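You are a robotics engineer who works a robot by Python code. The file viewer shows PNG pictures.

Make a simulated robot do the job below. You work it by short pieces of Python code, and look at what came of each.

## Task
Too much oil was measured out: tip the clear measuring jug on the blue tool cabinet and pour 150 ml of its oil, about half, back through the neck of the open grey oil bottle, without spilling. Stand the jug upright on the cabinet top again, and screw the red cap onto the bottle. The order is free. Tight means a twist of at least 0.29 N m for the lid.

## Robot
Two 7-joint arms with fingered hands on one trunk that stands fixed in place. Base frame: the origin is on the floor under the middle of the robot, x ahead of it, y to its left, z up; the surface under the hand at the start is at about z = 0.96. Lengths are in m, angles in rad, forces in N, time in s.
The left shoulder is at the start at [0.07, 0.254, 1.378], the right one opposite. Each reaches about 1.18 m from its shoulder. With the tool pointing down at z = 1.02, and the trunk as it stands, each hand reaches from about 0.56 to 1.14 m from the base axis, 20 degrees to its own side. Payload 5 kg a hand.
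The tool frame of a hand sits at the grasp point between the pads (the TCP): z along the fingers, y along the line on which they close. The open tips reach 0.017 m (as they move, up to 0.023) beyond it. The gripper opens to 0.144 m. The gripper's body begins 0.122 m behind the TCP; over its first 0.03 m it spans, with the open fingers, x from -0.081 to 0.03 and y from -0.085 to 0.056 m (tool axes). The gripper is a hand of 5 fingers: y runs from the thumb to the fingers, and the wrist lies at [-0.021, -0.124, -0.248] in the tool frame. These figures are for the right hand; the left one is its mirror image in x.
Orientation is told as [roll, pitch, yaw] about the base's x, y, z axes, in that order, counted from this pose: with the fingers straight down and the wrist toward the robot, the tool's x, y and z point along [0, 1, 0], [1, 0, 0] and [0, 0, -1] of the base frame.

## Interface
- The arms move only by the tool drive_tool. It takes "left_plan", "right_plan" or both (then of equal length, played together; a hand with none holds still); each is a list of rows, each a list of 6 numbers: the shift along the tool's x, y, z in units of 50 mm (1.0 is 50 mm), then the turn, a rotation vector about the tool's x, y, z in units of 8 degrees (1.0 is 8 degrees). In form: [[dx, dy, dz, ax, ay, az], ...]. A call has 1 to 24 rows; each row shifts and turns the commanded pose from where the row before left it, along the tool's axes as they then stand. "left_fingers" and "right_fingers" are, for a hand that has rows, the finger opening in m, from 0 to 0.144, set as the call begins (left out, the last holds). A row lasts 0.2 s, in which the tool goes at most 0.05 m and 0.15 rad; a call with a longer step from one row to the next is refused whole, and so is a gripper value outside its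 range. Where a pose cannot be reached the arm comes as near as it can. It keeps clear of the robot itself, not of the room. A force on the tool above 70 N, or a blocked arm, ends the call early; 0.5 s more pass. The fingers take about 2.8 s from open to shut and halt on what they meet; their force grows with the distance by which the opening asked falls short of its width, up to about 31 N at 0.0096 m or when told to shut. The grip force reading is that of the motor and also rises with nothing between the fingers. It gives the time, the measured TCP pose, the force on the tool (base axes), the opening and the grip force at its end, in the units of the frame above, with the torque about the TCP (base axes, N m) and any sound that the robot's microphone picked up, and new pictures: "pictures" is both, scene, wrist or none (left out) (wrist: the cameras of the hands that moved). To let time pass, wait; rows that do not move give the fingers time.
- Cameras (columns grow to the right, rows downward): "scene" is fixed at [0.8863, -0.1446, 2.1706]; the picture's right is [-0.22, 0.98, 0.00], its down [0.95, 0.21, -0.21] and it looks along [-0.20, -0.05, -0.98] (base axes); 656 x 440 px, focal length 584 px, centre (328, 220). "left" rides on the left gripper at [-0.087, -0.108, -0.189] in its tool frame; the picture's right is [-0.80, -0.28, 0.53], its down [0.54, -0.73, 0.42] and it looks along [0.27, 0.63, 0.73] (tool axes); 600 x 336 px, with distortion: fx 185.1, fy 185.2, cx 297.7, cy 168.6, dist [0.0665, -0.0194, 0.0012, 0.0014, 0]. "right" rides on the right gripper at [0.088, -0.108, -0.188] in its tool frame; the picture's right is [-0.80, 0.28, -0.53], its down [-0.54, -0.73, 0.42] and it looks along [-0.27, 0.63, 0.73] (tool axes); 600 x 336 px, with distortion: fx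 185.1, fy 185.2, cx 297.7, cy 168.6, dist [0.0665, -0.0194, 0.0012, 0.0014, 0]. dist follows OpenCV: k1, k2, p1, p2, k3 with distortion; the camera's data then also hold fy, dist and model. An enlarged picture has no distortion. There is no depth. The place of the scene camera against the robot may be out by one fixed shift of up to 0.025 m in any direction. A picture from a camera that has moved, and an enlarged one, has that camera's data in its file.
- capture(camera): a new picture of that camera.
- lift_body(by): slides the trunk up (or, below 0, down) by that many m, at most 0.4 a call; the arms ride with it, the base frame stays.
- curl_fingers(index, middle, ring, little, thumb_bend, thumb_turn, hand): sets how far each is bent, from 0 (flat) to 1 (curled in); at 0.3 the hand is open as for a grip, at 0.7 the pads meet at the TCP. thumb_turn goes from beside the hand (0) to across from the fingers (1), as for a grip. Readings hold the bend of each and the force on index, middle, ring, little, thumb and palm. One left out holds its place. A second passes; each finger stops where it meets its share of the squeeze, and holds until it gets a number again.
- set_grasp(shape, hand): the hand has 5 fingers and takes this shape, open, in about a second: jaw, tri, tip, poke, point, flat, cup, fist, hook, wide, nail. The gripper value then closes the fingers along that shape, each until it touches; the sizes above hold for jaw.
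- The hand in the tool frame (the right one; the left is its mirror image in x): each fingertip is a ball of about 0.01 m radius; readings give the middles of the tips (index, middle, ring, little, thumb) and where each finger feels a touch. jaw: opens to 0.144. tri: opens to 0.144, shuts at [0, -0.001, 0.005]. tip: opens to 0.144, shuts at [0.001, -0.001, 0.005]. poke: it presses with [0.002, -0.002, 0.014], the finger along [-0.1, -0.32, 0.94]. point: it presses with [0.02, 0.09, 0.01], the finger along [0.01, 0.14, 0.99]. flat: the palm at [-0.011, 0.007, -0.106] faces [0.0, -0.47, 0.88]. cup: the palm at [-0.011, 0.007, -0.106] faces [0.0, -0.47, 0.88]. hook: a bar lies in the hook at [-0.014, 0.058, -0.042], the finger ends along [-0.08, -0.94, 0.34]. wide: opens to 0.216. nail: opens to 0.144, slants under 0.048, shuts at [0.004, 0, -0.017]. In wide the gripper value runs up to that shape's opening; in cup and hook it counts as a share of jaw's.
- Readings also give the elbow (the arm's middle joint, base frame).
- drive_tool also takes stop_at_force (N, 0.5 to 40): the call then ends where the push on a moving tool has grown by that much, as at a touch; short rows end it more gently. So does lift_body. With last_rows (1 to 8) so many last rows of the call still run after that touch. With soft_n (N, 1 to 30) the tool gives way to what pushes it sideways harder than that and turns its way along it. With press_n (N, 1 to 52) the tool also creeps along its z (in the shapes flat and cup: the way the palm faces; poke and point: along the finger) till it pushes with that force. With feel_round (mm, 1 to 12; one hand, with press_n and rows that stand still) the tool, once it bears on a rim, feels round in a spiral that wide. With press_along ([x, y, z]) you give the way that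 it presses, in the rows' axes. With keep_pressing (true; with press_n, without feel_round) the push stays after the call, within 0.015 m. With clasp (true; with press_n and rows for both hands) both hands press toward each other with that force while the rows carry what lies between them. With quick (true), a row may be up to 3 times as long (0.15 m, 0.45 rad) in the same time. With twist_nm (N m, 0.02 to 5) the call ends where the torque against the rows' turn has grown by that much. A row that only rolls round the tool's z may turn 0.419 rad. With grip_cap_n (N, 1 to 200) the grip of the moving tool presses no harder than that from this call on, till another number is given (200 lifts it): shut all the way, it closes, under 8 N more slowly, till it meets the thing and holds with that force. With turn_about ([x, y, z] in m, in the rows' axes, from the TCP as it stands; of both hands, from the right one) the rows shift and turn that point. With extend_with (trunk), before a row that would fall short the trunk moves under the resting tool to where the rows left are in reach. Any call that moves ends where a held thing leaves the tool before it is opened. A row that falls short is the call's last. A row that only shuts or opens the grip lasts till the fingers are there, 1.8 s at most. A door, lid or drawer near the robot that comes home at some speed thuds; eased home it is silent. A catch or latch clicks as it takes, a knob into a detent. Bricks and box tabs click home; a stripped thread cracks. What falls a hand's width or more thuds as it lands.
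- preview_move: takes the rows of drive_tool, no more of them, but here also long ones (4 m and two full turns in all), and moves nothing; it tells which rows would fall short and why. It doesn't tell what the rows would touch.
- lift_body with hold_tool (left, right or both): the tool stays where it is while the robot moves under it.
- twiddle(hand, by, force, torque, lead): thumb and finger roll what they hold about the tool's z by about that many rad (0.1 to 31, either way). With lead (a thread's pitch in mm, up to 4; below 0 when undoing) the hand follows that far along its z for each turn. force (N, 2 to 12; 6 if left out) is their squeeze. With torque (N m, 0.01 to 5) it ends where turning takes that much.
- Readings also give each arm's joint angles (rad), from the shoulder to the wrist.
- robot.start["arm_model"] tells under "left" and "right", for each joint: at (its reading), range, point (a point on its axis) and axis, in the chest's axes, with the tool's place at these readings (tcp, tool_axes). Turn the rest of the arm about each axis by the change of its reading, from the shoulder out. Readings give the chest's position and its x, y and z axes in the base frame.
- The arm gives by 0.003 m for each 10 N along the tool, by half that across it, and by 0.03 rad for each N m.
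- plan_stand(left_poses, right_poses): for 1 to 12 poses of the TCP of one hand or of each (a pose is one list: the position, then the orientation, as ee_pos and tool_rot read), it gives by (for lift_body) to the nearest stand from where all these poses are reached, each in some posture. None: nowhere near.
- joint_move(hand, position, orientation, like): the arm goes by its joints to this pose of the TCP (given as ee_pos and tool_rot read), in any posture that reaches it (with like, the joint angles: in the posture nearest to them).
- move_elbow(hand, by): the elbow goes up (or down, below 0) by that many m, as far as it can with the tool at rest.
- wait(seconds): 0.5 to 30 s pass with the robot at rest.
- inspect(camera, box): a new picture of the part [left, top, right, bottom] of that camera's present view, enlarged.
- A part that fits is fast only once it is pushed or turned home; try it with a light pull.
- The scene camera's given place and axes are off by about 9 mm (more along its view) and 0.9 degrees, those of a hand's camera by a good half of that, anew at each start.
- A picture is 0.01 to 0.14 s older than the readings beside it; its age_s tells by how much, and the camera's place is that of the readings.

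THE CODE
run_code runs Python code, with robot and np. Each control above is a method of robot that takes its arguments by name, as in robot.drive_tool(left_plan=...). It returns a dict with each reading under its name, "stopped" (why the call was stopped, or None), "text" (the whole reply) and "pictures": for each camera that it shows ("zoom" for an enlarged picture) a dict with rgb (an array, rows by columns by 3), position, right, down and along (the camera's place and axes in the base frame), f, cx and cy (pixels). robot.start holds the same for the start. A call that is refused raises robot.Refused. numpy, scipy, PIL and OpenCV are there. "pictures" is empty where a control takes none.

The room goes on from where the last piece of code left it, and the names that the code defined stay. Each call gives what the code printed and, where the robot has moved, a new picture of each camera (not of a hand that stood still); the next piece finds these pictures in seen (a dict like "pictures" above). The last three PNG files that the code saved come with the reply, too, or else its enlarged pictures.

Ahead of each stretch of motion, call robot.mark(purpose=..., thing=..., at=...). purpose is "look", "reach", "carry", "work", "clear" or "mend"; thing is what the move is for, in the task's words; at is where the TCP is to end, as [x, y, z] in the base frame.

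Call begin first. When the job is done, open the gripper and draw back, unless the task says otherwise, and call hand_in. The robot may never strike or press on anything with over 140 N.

Request:
begin()

```text
The code runs in /workdir/runs/start0.
clock: 0.0
left_ee_pos: [0.8338, 0.1148, 1.4709]
left_tool_rot: [0.002, 0.001, 0.002]
left_ft_force: [0.6, -0.7, -0.6]
left_ft_torque: [-0.03, 0.04, 0.02]
left_gripper_width: 0.1438
left_grip_force: 0.0
left_shape: jaw
left_bend: [0.3, 0.3, 0.3, 0.3, 0.3, 0.97]
left_finger forces: [0.0, 0.1, 0.1, 0.1, 0.0, 0.0]
left_fingertips: [[-0.0096, 0.0809, 0.0049], [0.0157, 0.0822, 0.0062], [0.0401, 0.0822, 0.0], [0.0618, 0.0796, -0.0265], [-0.0003, -0.0832, 0.0029]]
left_joint angles: [1.529, 0.253, -0.623, 1.422, 0.698, -2.021, 0.62]
left_elbow: [0.5307, 0.3511, 1.3856]
right_ee_pos: [0.6087, -0.4096, 1.4809]
right_tool_rot: [0.002, 0.0, 0.0]
right_ft_force: [0.6, -0.3, 0.4]
right_ft_torque: [-0.02, -0.01, 0.02]
right_gripper_width: 0.1436
right_grip_force: 0.0
right_shape: jaw
right_bend: [0.3, 0.3, 0.3, 0.3, 0.3, 0.97]
right_finger forces: [0.0, 0.1, 0.1, 0.0, 0.0, 0.0]
right_fingertips: [[0.0089, 0.0809, 0.0054], [-0.0159, 0.0825, 0.0061], [-0.0396, 0.0824, 0.0002], [-0.0614, 0.0797, -0.0261], [0.0, -0.0836, 0.0032]]
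right_joint angles: [-0.002, 2.162, 0.456, 1.939, 1.929, -1.162, 0.613]
right_elbow: [0.1015, -0.6342, 1.6511]
trunk travel left (down, up): [-0.475, 0.465]
chest position: [0.0083, -0.0013, 1.3763]
chest axes: [[1.0, 0.0002, -0.0053], [-0.0002, 1.0, 0.0016], [0.0053, -0.0016, 1.0]]
at 0 s; pictures: scene, right, left
```

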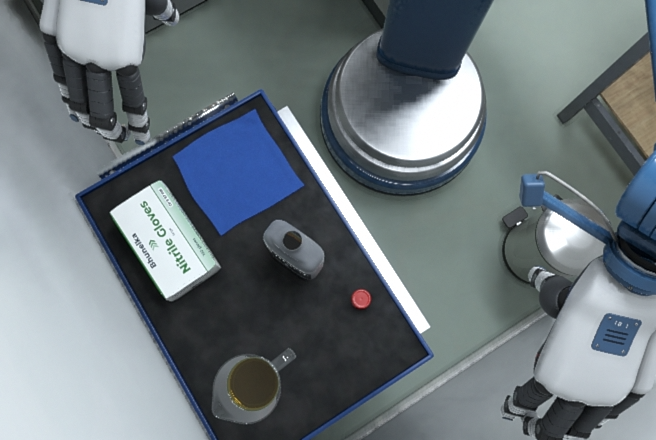

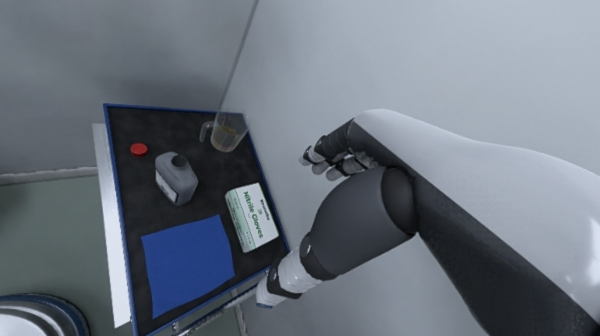

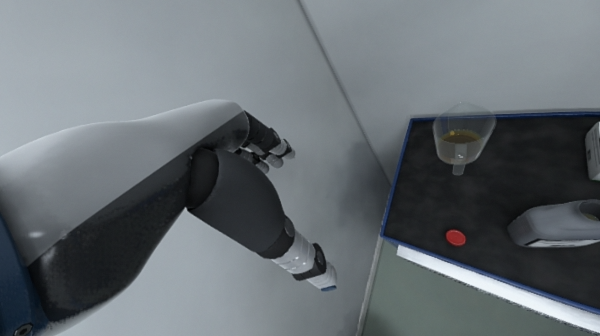

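```python
import numpy as np, json
from PIL import Image
S=robot.start
print(S.keys())
for k,v in S['pictures'].items():
    print(k,{a:(b if a!='rgb' else b.shape) for a,b in v.items()})
print(S['arm_model'])
Z={}
Z['s_jug']=robot.inspect(camera='scene',box=[195,330,315,440])['pictures']['zoom']
Z['s_bot']=robot.inspect(camera='scene',box=[250,205,390,320])['pictures']['zoom']
Z['s_all']=robot.inspect(camera='scene',box=[60,80,450,440])['pictures']['zoom']
for k,v in Z.items():
    print(k,{a:(b if a!='rgb' else b.shape) for a,b in v.items()})
```

```text
dict_keys(['stopped', 'text', 'clock', 'left_ee_pos', 'left_tool_rot', 'left_ft_force', 'left_ft_torque', 'left_gripper_width', 'left_grip_force', 'left_shape', 'left_bend', 'left_finger forces', 'left_fingertips', 'left_joint angles', 'left_elbow', 'right_ee_pos', 'right_tool_rot', 'right_ft_force', 'right_ft_torque', 'right_gripper_width', 'right_grip_force', 'right_shape', 'right_bend', 'right_finger forces', 'right_fingertips', 'right_joint angles', 'right_elbow', 'trunk travel left (down, up)', 'chest position', 'chest axes', 'pictures', 'arm_model'])
scene {'position': array([ 0.8863, -0.1446,  2.1706]), 'right': array([-0.2193,  0.9757,  0.    ]), 'down': array([ 0.9544,  0.2145, -0.2077]), 'along': array([-0.2027, -0.0456, -0.9782]), 'f': 583.6, 'cx': 328.0, 'cy': 220.0, 'age_s': 0.015, 'rgb': (440, 656, 3)}
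right {'position': array([ 0.5012, -0.324 ,  1.6693]), 'right': array([ 0.2847, -0.7976,  0.5317]), 'down': array([-0.7253, -0.5419, -0.4246]), 'along': array([ 0.6268, -0.2647, -0.7328]), 'f': 185.1, 'cx': 297.7, 'cy': 168.6, 'fy': 185.2, 'dist': array([ 0.0665, -0.0194,  0.0012,  0.0014,  0.    ]), 'model': 'radial', 'age_s': 0.017, 'rgb': (336, 600, 3)}
left {'position': array([0.7255, 0.0266, 1.6595]), 'right': array([-0.2833, -0.7965, -0.534 ]), 'down': array([-0.7273,  0.5415, -0.4218]), 'along': array([ 0.6252,  0.2689, -0.7327]), 'f': 185.1, 'cx': 297.7, 'cy': 168.6, 'fy': 185.2, 'dist': array([ 0.0665, -0.0194,  0.0012,  0.0014,  0.    ]), 'model': 'radial', 'age_s': 0.046, 'rgb': (336, 600, 3)}
{'left': {'at': [1.52943, 0.2529, -0.62256, 1.42227, 0.69848, -2.02196, 0.61872], 'range': [[-1.15192, 2.96706], [-0.40143, 2.56563], [-2.56563, 2.56563], [0.03491, 2.51327], [-2.86234, 2.86234], [-2.00713, 2.00713], [-3.00197, 3.00197]], 'point': [[0.0626, 0.1739, 0.0005], [0.0626, 0.2559, 0.0004], [0.1985, 0.291, -0.0046], [0.5216, 0.3532, 0.0123], [0.5981, 0.2929, 0.1165], [0.691, 0.1401, 0.3496], [0.7245, 0.1401, 0.306]], 'axis': [[0.0, -1.0, 0.0016], [0.036, 0.0016, 0.9994], [-0.9676, -0.2501, 0.0352], [0.1821, -0.7875, -0.5888], [-0.3162, 0.5201, -0.7934], [-0.4592, -0.8158, -0.3517], [-0.6092, 0.0011, 0.793]], 'slides': [False, False, False, False, False, False, False], 'tcp': [0.8176, 0.1184, 0.1026], 'tool_axes': [[-0.0009, 1.0, -0.0021], [1.0, 0.0009, 0.0093], [0.0093, -0.002, -1.0]]}, 'right': {'at': [-0.00262, 2.16159, 0.45571, 1.93906, 1.92824, -1.16274, 0.61174], 'range': [[-1.15192, 2.96706], [-0.40143, 2.56563], [-2.56563, 2.56563], [0.03491, 2.51327], [-2.86234, 2.86234], [-2.00713, 2.00713], [-3.00197, 3.00197]], 'point': [[0.0626, -0.1695, 0.0011], [0.0626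, -0.2515, 0.0012], [0.0624, -0.368, 0.0796], [0.0935, -0.6311, 0.2754], [0.2205, -0.5823, 0.318], [0.4665, -0.4272, 0.3597], [0.5, -0.4272, 0.3161]], 'axis': [[0.0, -1.0, 0.0016], [-1.0, 0.0, -0.0028], [-0.0015, -0.8296, 0.5584], [-0.4422, 0.5014, 0.7437], [0.8373, 0.5279, 0.142], [0.4559, -0.8176, 0.3517], [0.6092, -0.0014, -0.793]], 'slides': [False, False, False, False, False, False, False], 'tcp': [0.5931, -0.4063, 0.1126], 'tool_axes': [[-0.0006, 1.0, -0.0022], [1.0, 0.0006, 0.0093], [0.0093, -0.0022, -1.0]]}}
s_jug {'position': array([ 0.8863, -0.1446,  2.1706]), 'right': array([-0.2193,  0.9757,  0.    ]), 'down': array([ 0.9544,  0.2145, -0.2077]), 'along': array([-0.2027, -0.0456, -0.9782]), 'f': 2334.6, 'cx': 620.0, 'cy': -440.0, 'age_s': 0.015, 'rgb': (440, 656, 3)}
s_bot {'position': array([ 0.8863, -0.1446,  2.1706]), 'right': array([-0.2193,  0.9757,  0.    ]), 'down': array([ 0.9544,  0.2145, -0.2077]), 'along': array([-0.2027, -0.0456, -0.9782]), 'f': 2233.1, 'cx': 358.6, 'cy': 57.4, 'age_s': 0.015, 'rgb': (440, 656, 3)}
s_all {'position': array([ 0.8863, -0.1446,  2.1706]), 'right': array([-0.2193,  0.9757,  0.    ]), 'down': array([ 0.9544,  0.2145, -0.2077]), 'along': array([-0.2027, -0.0456, -0.9782]), 'f': 713.3, 'cx': 400.9, 'cy': 171.1, 'age_s': 0.015, 'rgb': (440, 656, 3)}
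at 0 s; pictures: 002_zoom.png, 003_zoom.png, 004_zoom.png
```

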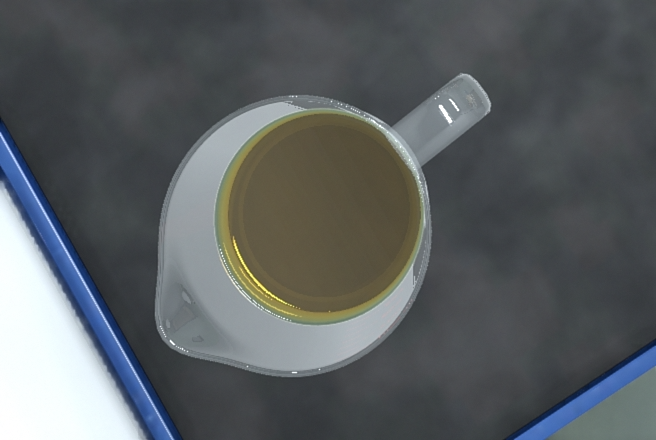

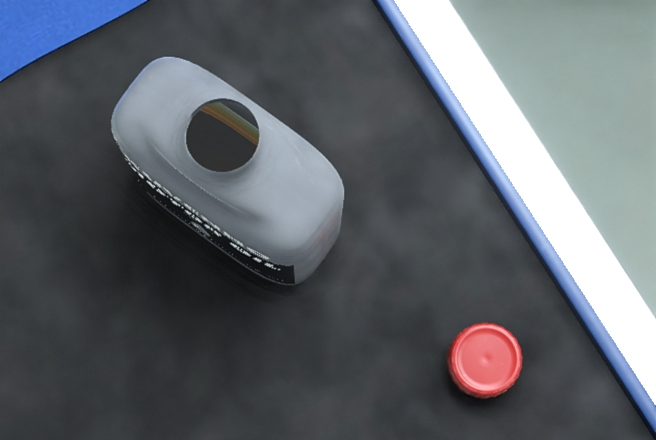

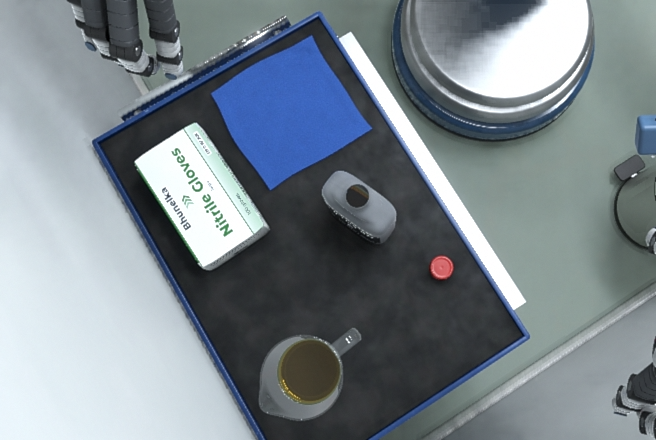

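```python
Z['l_jug']=robot.inspect(camera='left',box=[415,90,525,185])['pictures']['zoom']
Z['l_bot']=robot.inspect(camera='left',box=[495,185,600,262])['pictures']['zoom']
Z['l_cap']=robot.inspect(camera='left',box=[410,205,500,265])['pictures']['zoom']
for k in ['l_jug','l_bot','l_cap']:
    print(k,{a:(b if a!='rgb' else b.shape) for a,b in Z[k].items()})
```

```text
l_jug {'position': array([0.7255, 0.0266, 1.6595]), 'right': array([-0.2833, -0.7965, -0.534 ]), 'down': array([-0.7273,  0.5415, -0.4218]), 'along': array([ 0.6252,  0.2689, -0.7327]), 'f': 666.9, 'cx': -291.3, 'cy': 274.6, 'age_s': 0.046, 'rgb': (332, 600, 3)}
l_bot {'position': array([0.7255, 0.0266, 1.6595]), 'right': array([-0.2833, -0.7965, -0.534 ]), 'down': array([-0.7273,  0.5415, -0.4218]), 'along': array([ 0.6252,  0.2689, -0.7327]), 'f': 833.2, 'cx': -769.2, 'cy': -67.8, 'age_s': 0.046, 'rgb': (332, 600, 3)}
l_cap {'position': array([0.7255, 0.0266, 1.6595]), 'right': array([-0.2833, -0.7965, -0.534 ]), 'down': array([-0.7273,  0.5415, -0.4218]), 'along': array([ 0.6252,  0.2689, -0.7327]), 'f': 1049.6, 'cx': -551.1, 'cy': -194.9, 'age_s': 0.046, 'rgb': (332, 600, 3)}
at 0 s; pictures: 005_zoom.png, 006_zoom.png, 007_zoom.png
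```

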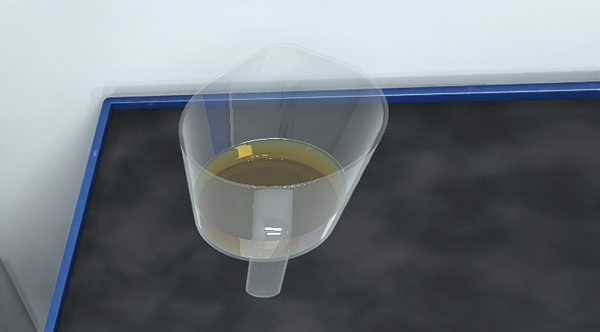

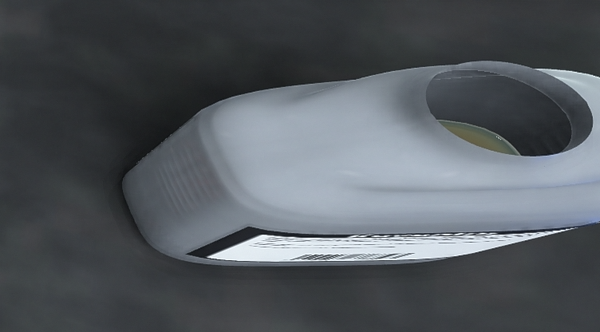

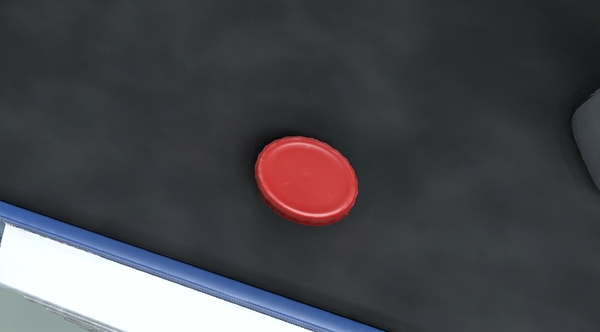

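```python
Z['r_jug']=robot.inspect(camera='right',box=[185,100,270,160])['pictures']['zoom']
Z['r_bot']=robot.inspect(camera='right',box=[120,135,220,212])['pictures']['zoom']
Z['r_all']=robot.inspect(camera='right',box=[80,80,320,336])['pictures']['zoom']
for k in ['r_jug','r_bot','r_all']:
    print(k,{a:(b if a!='rgb' else b.shape) for a,b in Z[k].items()})
```

```text
r_jug {'position': array([ 0.5012, -0.324 ,  1.6693]), 'right': array([ 0.2847, -0.7976,  0.5317]), 'down': array([-0.7253, -0.5419, -0.4246]), 'along': array([ 0.6268, -0.2647, -0.7328]), 'f': 1031.8, 'cx': 684.7, 'cy': 379.1, 'age_s': 0.017, 'rgb': (332, 600, 3)}
r_bot {'position': array([ 0.5012, -0.324 ,  1.6693]), 'right': array([ 0.2847, -0.7976,  0.5317]), 'down': array([-0.7253, -0.5419, -0.4246]), 'along': array([ 0.6268, -0.2647, -0.7328]), 'f': 808.3, 'cx': 841.0, 'cy': 145.1, 'age_s': 0.017, 'rgb': (332, 600, 3)}
r_all {'position': array([ 0.5012, -0.324 ,  1.6693]), 'right': array([ 0.2847, -0.7976,  0.5317]), 'down': array([-0.7253, -0.5419, -0.4246]), 'along': array([ 0.6268, -0.2647, -0.7328]), 'f': 247.9, 'cx': 422.8, 'cy': 116.9, 'age_s': 0.017, 'rgb': (332, 600, 3)}
at 0 s; pictures: 008_zoom.png, 009_zoom.png, 010_zoom.png
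```

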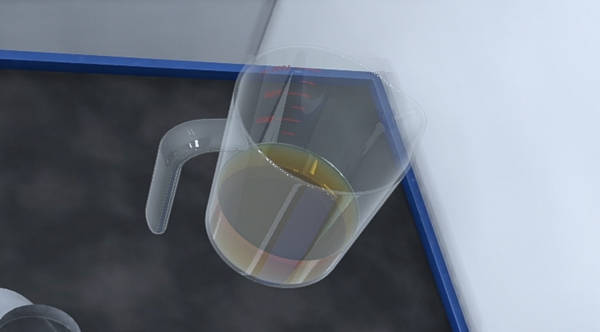

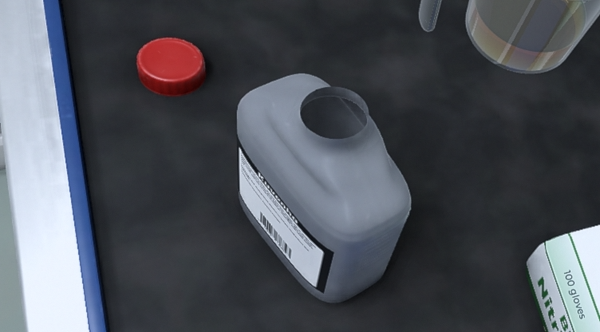

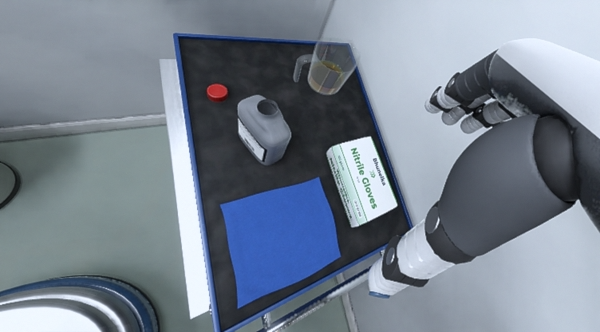

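```python
import cv2
def ray(p,uv):
    x=(uv[0]-p['cx'])/p['f']; y=(uv[1]-p['cy'])/p.get('fy',p['f'])
    if 'dist' in p:
        K=np.array([[p['f'],0,p['cx']],[0,p['fy'],p['cy']],[0,0,1]])
        x,y=cv2.undistortPointsIter(np.array([[uv]],float),K,np.array(p['dist']),None,None,(3,100,1e-9))[0,0]
    d=x*np.array(p['right'])+y*np.array(p['down'])+np.array(p['along'])
    return np.array(p['position']),d/np.linalg.norm(d)
def tri(*obs):
    A=np.zeros((3,3));b=np.zeros(3);R=[]
    for p,uv in obs:
        o,d=ray(p,uv);M=np.eye(3)-np.outer(d,d);A+=M;b+=M@o;R.append((o,M))
    X=np.linalg.solve(A,b)
    return X.round(4),[round(float(np.linalg.norm(M@(X-o))),4) for o,M in R]
def onz(p,uv,z):
    o,d=ray(p,uv);return o+d*(z-o[2])/d[2]
def proj(p,X):
    X=np.atleast_2d(X)-np.array(p['position'])
    c=np.stack([X@p['right'],X@p['down'],X@p['along']],1)
    if 'dist' in p:
        K=np.array([[p['f'],0,p['cx']],[0,p['fy'],p['cy']],[0,0,1]])
        return cv2.projectPoints(c,np.zeros(3),np.zeros(3),K,np.array(p['dist']))[0][:,0]
    return np.stack([p['cx']+p['f']*c[:,0]/c[:,2],p['cy']+p['f']*c[:,1]/c[:,2]],1)
P0=S['pictures']
for n,o in dict(cap=[(Z['s_bot'],(486,357)),(Z['l_cap'],(305,178)),(Z['r_bot'],(170,60))],
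 mouth=[(Z['s_bot'],(222,135)),(Z['l_bot'],(510,108)),(Z['r_bot'],(334,112))],
 spout=[(Z['s_jug'],(165,345)),(Z['l_jug'],(279,42)),(Z['r_jug'],(427,115))],
 cFL=[(Z['s_all'],(529,337)),(P0['left'],(382,236)),(Z['r_all'],(174,34))],
 ).items():
    print(n,tri(*o),'LR',tri(o[1],o[2]))
print('cBL',tri((Z['l_jug'],(104,98)),(Z['r_jug'],(378,72))))
print('cFR',tri((Z['s_all'],(320,12)),(P0['right'],(137,336))))
print('cBR',tri((Z['s_all'],(93,141)),(P0['right'],(290,252))))
print('hend',tri((Z['l_jug'],(263,293)),(Z['r_jug'],(156,229))))
def save(name,p,s=2):
    im=Image.fromarray(p['rgb'] if isinstance(p,dict) else p); im.resize((im.width*s,im.height*s),Image.LANCZOS).save(name)
save('a.png',Z['r_jug']);save('b.png',Z['l_jug']);save('c.png',Z['s_jug'])
```

```text
cap (array([ 0.7835, -0.0753,  1.0116]), [0.0247, 0.0128, 0.019]) LR (array([ 0.7841, -0.0616,  1.0069]), [0.0099, 0.0099])
mouth (array([ 0.7294, -0.2214,  1.1858]), [0.0209, 0.0085, 0.018]) LR (array([ 0.7288, -0.2093,  1.188 ]), [0.0086, 0.0086])
spout (array([ 1.0468, -0.2869,  1.1227]), [0.021, 0.0076, 0.0178]) LR (array([ 1.0417, -0.2741,  1.128 ]), [0.0079, 0.0079])
cFL (array([0.8566, 0.0807, 1.0106]), [0.0232, 0.0109, 0.0203]) LR (array([0.8555, 0.0941, 1.0067]), [0.0111, 0.0111])
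cBL (array([ 1.1696, -0.2102,  1.0059]), [0.0081, 0.0081])
cFR (array([ 0.4255, -0.3653,  1.0953]), [0.0179, 0.0179])
cBR (array([ 0.7104, -0.6864,  1.0057]), [0.0269, 0.0269])
hend (array([ 0.9172, -0.173 ,  1.0157]), [0.0093, 0.0093])
at 0 s; pictures: a.png, b.png, c.png
```

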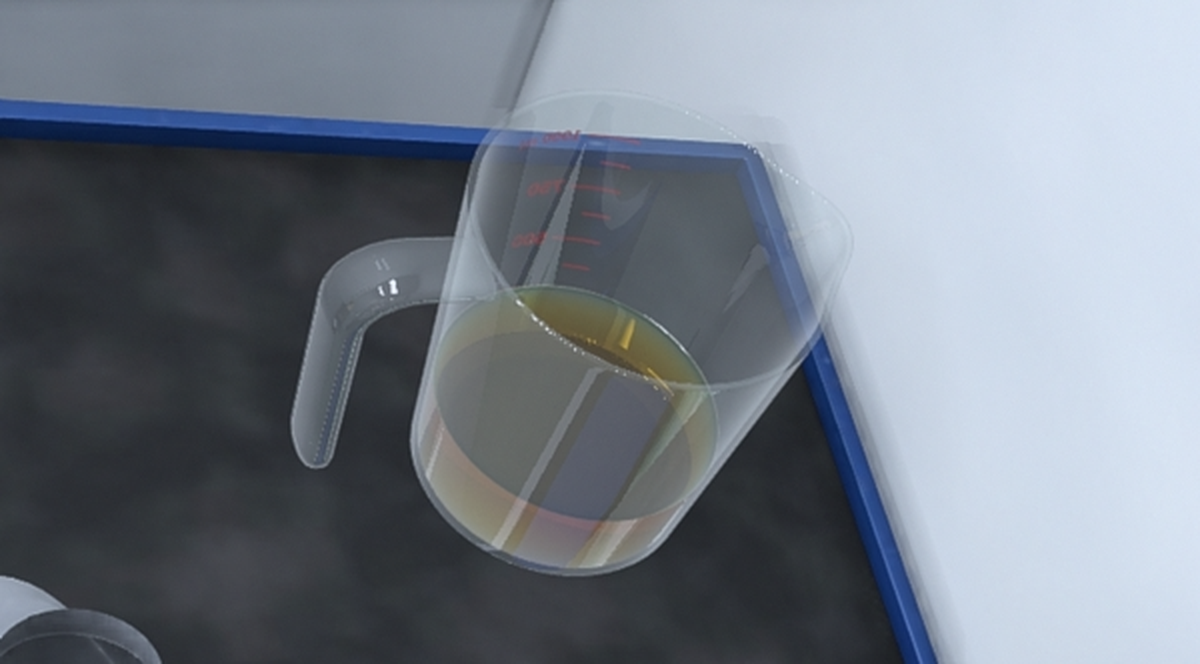

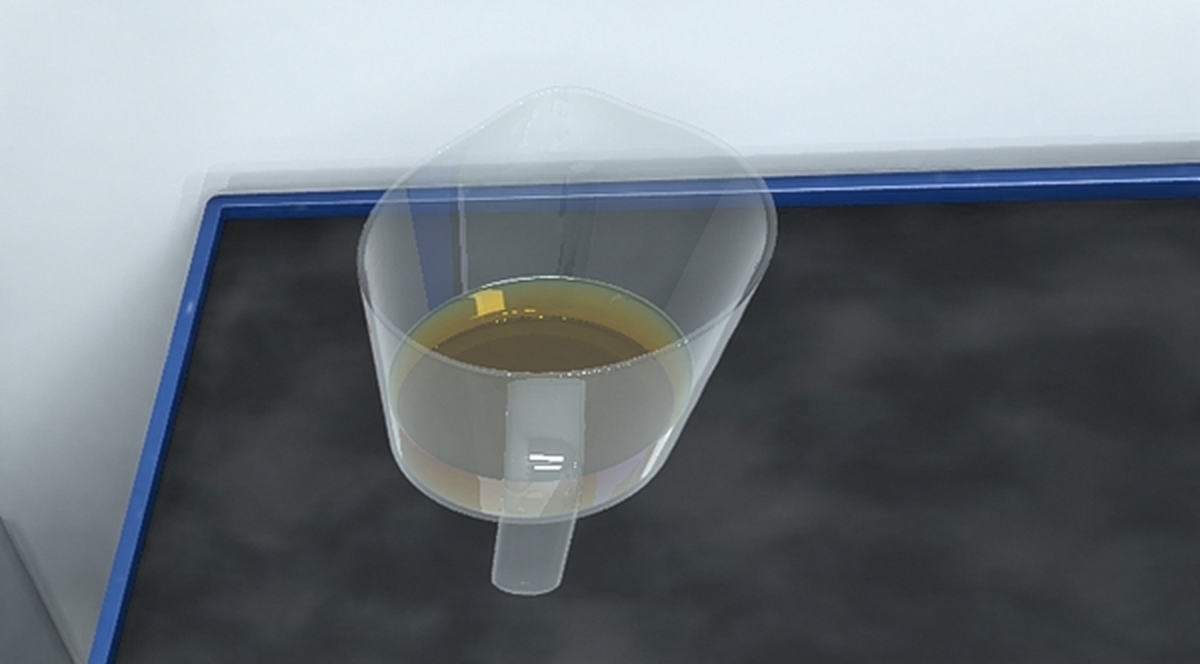

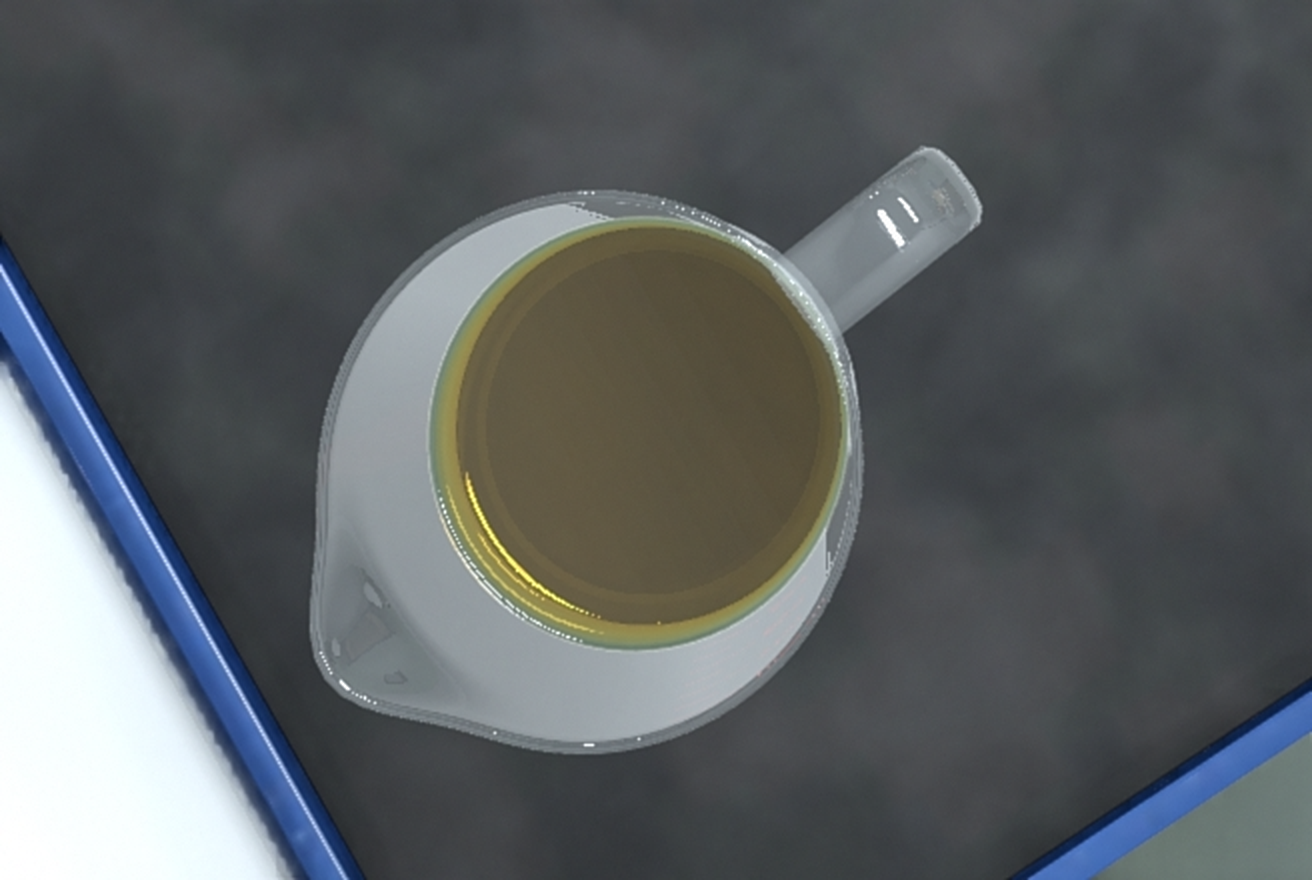

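```python
import time,pickle
def mosaic(cam,box,tile=None,f=None):
    W,H=(656,440) if cam=='scene' else (600,336)
    tw,th=tile or ((150,100) if cam=='scene' else (110,62))
    nx=max(1,int(np.ceil((box[2]-box[0]-tw)/(tw*0.85)))+1); ny=max(1,int(np.ceil((box[3]-box[1]-th)/(th*0.85)))+1)
    T=[]
    for y in np.linspace(box[1],max(box[1],box[3]-th),ny):
        for x in np.linspace(box[0],max(box[0],box[2]-tw),nx):
            T.append(robot.inspect(camera=cam,box=[int(x),int(y),min(W,int(x)+tw),min(H,int(y)+th)])['pictures']['zoom'])
    f=f or float(np.median([t['f'] for t in T]))
    x0=min(-t['cx']/t['f'] for t in T);x1=max((t['rgb'].shape[1]-t['cx'])/t['f'] for t in T)
    y0=min(-t['cy']/t['f'] for t in T);y1=max((t['rgb'].shape[0]-t['cy'])/t['f'] for t in T)
    w,h=int((x1-x0)*f),int((y1-y0)*f);cx,cy=-x0*f,-y0*f
    acc=np.zeros((h,w,3),np.float32);wt=np.zeros((h,w),np.float32)
    for t in T:
        s=f/t['f']
        M=np.array([[s,0,cx-s*t['cx']+0.5*s-0.5],[0,s,cy-s*t['cy']+0.5*s-0.5]])
        hh,ww=t['rgb'].shape[:2]
        m=np.minimum.outer(np.minimum(np.arange(hh),np.arange(hh)[::-1]),np.minimum(np.arange(ww),np.arange(ww)[::-1])).astype(np.float32)**2
        mw=cv2.warpAffine(m,M,(w,h));acc+=cv2.warpAffine(t['rgb'].astype(np.float32),M,(w,h),flags=cv2.INTER_CUBIC)*mw[...,None];wt+=mw
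    p={k:T[0][k] for k in ['position','right','down','along']}
    p.update(f=f,cx=cx,cy=cy,rgb=np.clip(acc/np.maximum(wt,1e-6)[...,None],0,255).astype(np.uint8),cam=cam)
    return p
t=time.time()
M={}
M['s0']=mosaic('scene',[60,70,450,440])
M['r0']=mosaic('right',[85,92,310,336])
M['l0']=mosaic('left',[372,92,600,325])
print(time.time()-t,[(k,v['rgb'].shape,v['f']) for k,v in M.items()])
for k in M: Image.fromarray(M[k]['rgb']).save(k+'.png')
```

```text
19.564345359802246 [('s0', (1619, 1705, 3), 2552.5), ('r0', (1290, 1203, 3), 1009.1), ('l0', (1256, 1257, 3), 1020.3)]
at 0 s; pictures: s0.png, r0.png, l0.png
```

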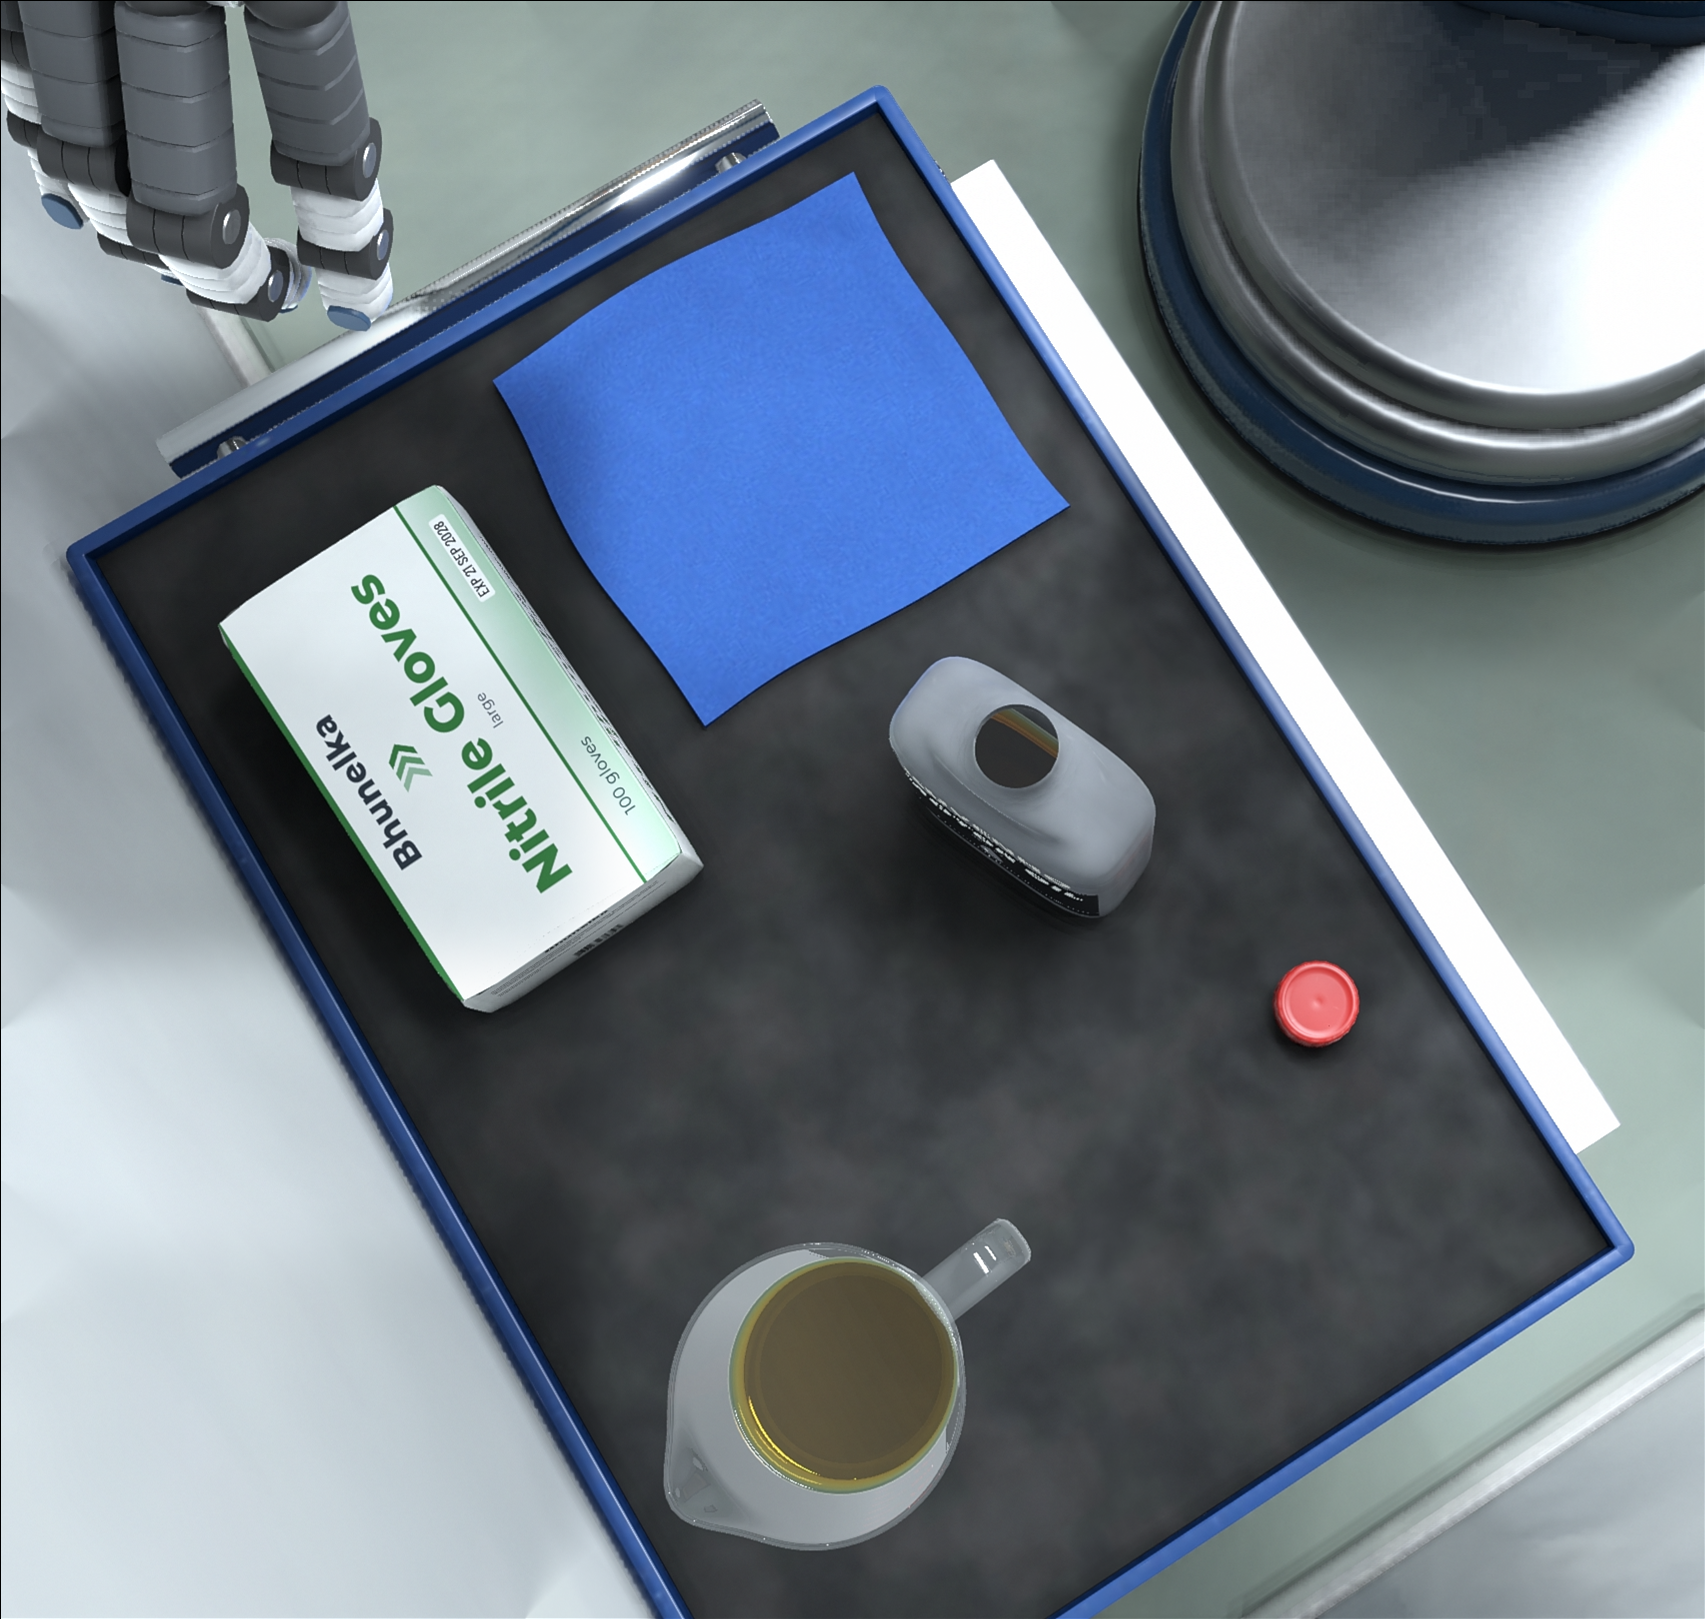

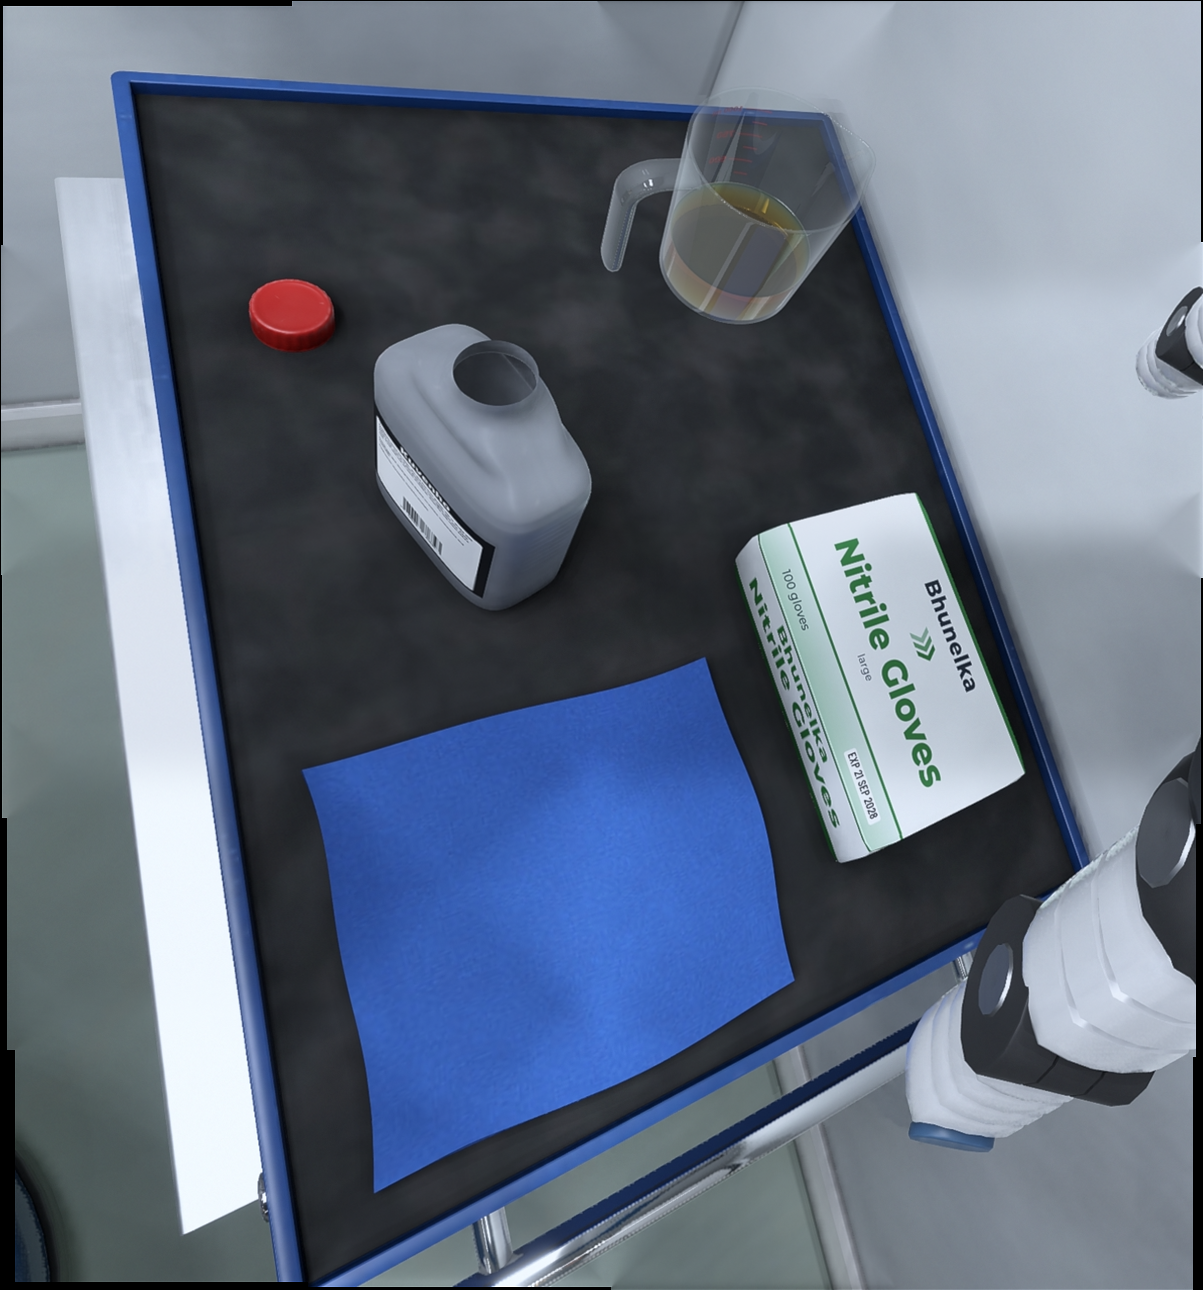

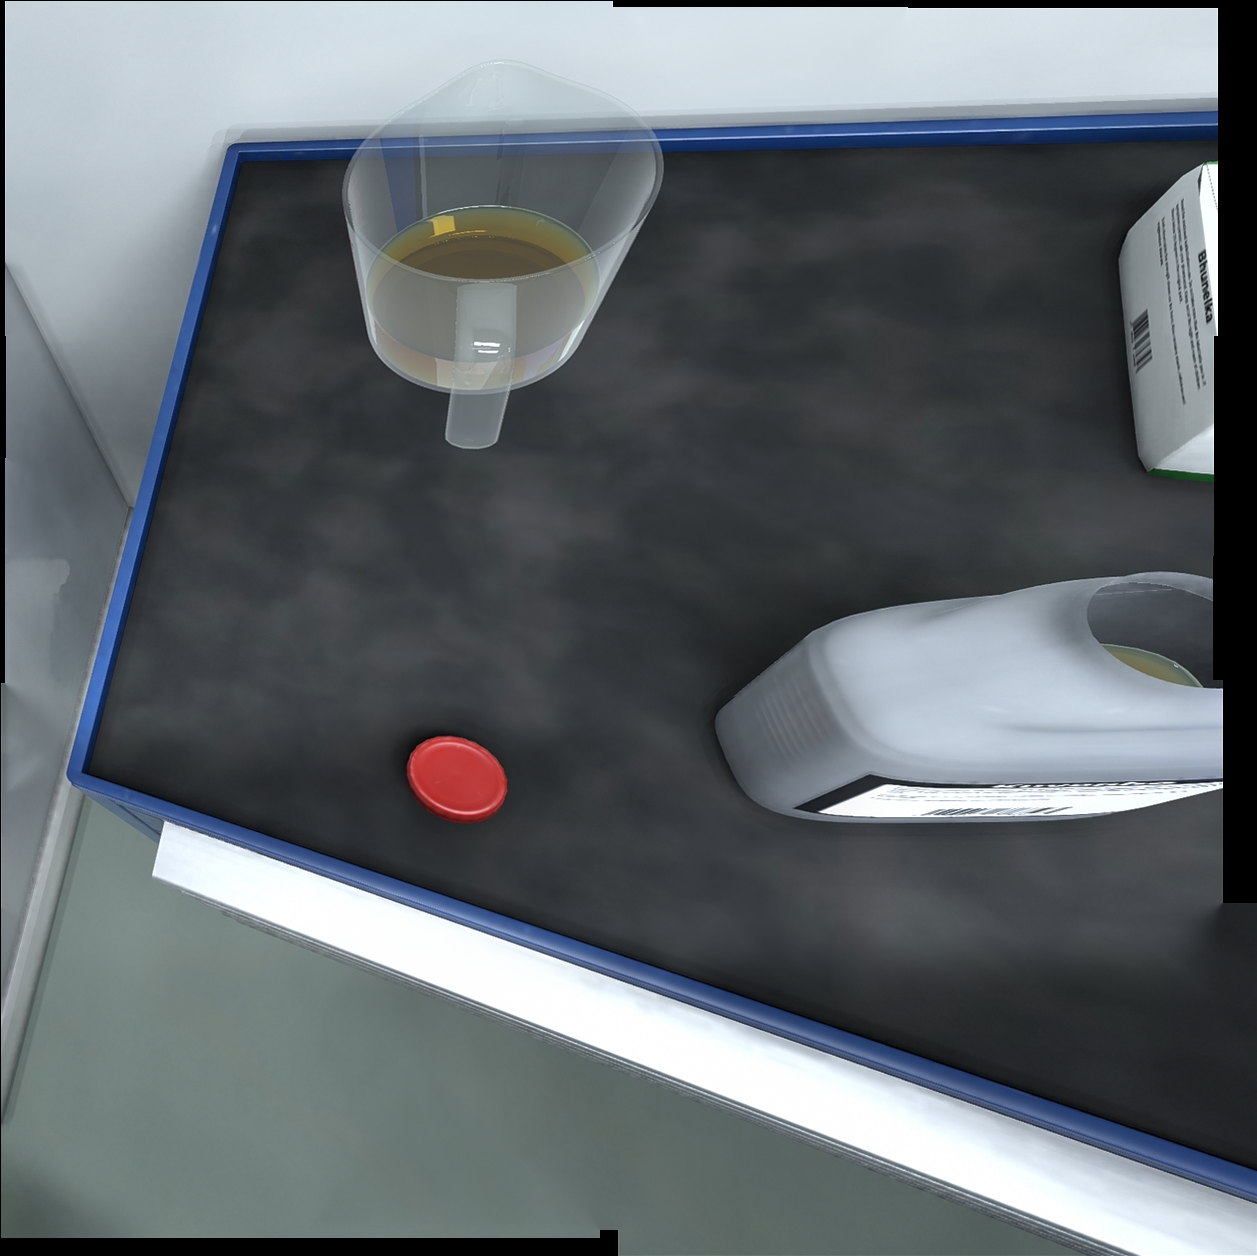

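```python
from scipy.spatial.transform import Rotation as Rot
from scipy.optimize import least_squares
R0=np.array([[0,1,0],[1,0,0],[0,0,-1]],float).T
def toolR(rpy): return Rot.from_euler('xyz',rpy).as_matrix()@R0
def rpy_of(R): return Rot.from_matrix(R@R0.T).as_euler('xyz')
def tips(r,h): return np.array(r[h+'_ee_pos'])+np.array(r[h+'_fingertips'])@toolR(r[h+'_tool_rot']).T
from PIL import ImageDraw
def draw(p,name,pts=(),lines=(),s=1,crop=None,r=4):
    im=Image.fromarray(p['rgb']); off=np.zeros(2)
    if crop is not None: im=im.crop(crop); off=np.array(crop[:2])
    if s!=1: im=im.resize((int(im.width*s),int(im.height*s)),Image.LANCZOS)
    d=ImageDraw.Draw(im)
    for X in pts:
        u=(proj(p,X)[0]-off)*s; d.ellipse([u[0]-r,u[1]-r,u[0]+r,u[1]+r],outline=(255,0,0))
    cols=[(255,0,0),(0,255,0),(255,0,255),(255,128,0),(0,255,255)]
    for i,L in enumerate(lines):
        u=(proj(p,L)-off)*s; d.line([tuple(x) for x in u],fill=cols[i%5],width=1)
    if name: im.save(name)
    return im
M['s0L']=mosaic('scene',[490,250,656,440])
M['r0h']=mosaic('right',[245,100,440,320],f=700)
M['l0h']=mosaic('left',[160,90,350,310],f=700)
draw(M['s0L'],'a.png',tips(S,'left'));draw(M['r0h'],'b.png',tips(S,'right'));draw(M['l0h'],'c.png',tips(S,'left'))
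print(proj(M['s0'],tips(S,'right')))
for uv in [(350,438),(450,372),(545,312)]: print('wall',onz(P0['scene'],uv,0.08))
```

```text
[[ 450.71390367  314.30547686]
 [ 366.75276616  302.36281278]
 [ 280.64415005  277.69227827]
 [ 174.95535207  218.58617422]
 [ 572.20874394 -204.53986196]]
wall [ 1.17449518 -0.00340408  0.08      ]
wall [0.88636413 0.28926646 0.08      ]
wall [0.60962899 0.58127626 0.08      ]
at 0 s; pictures: a.png, b.png, c.png
```

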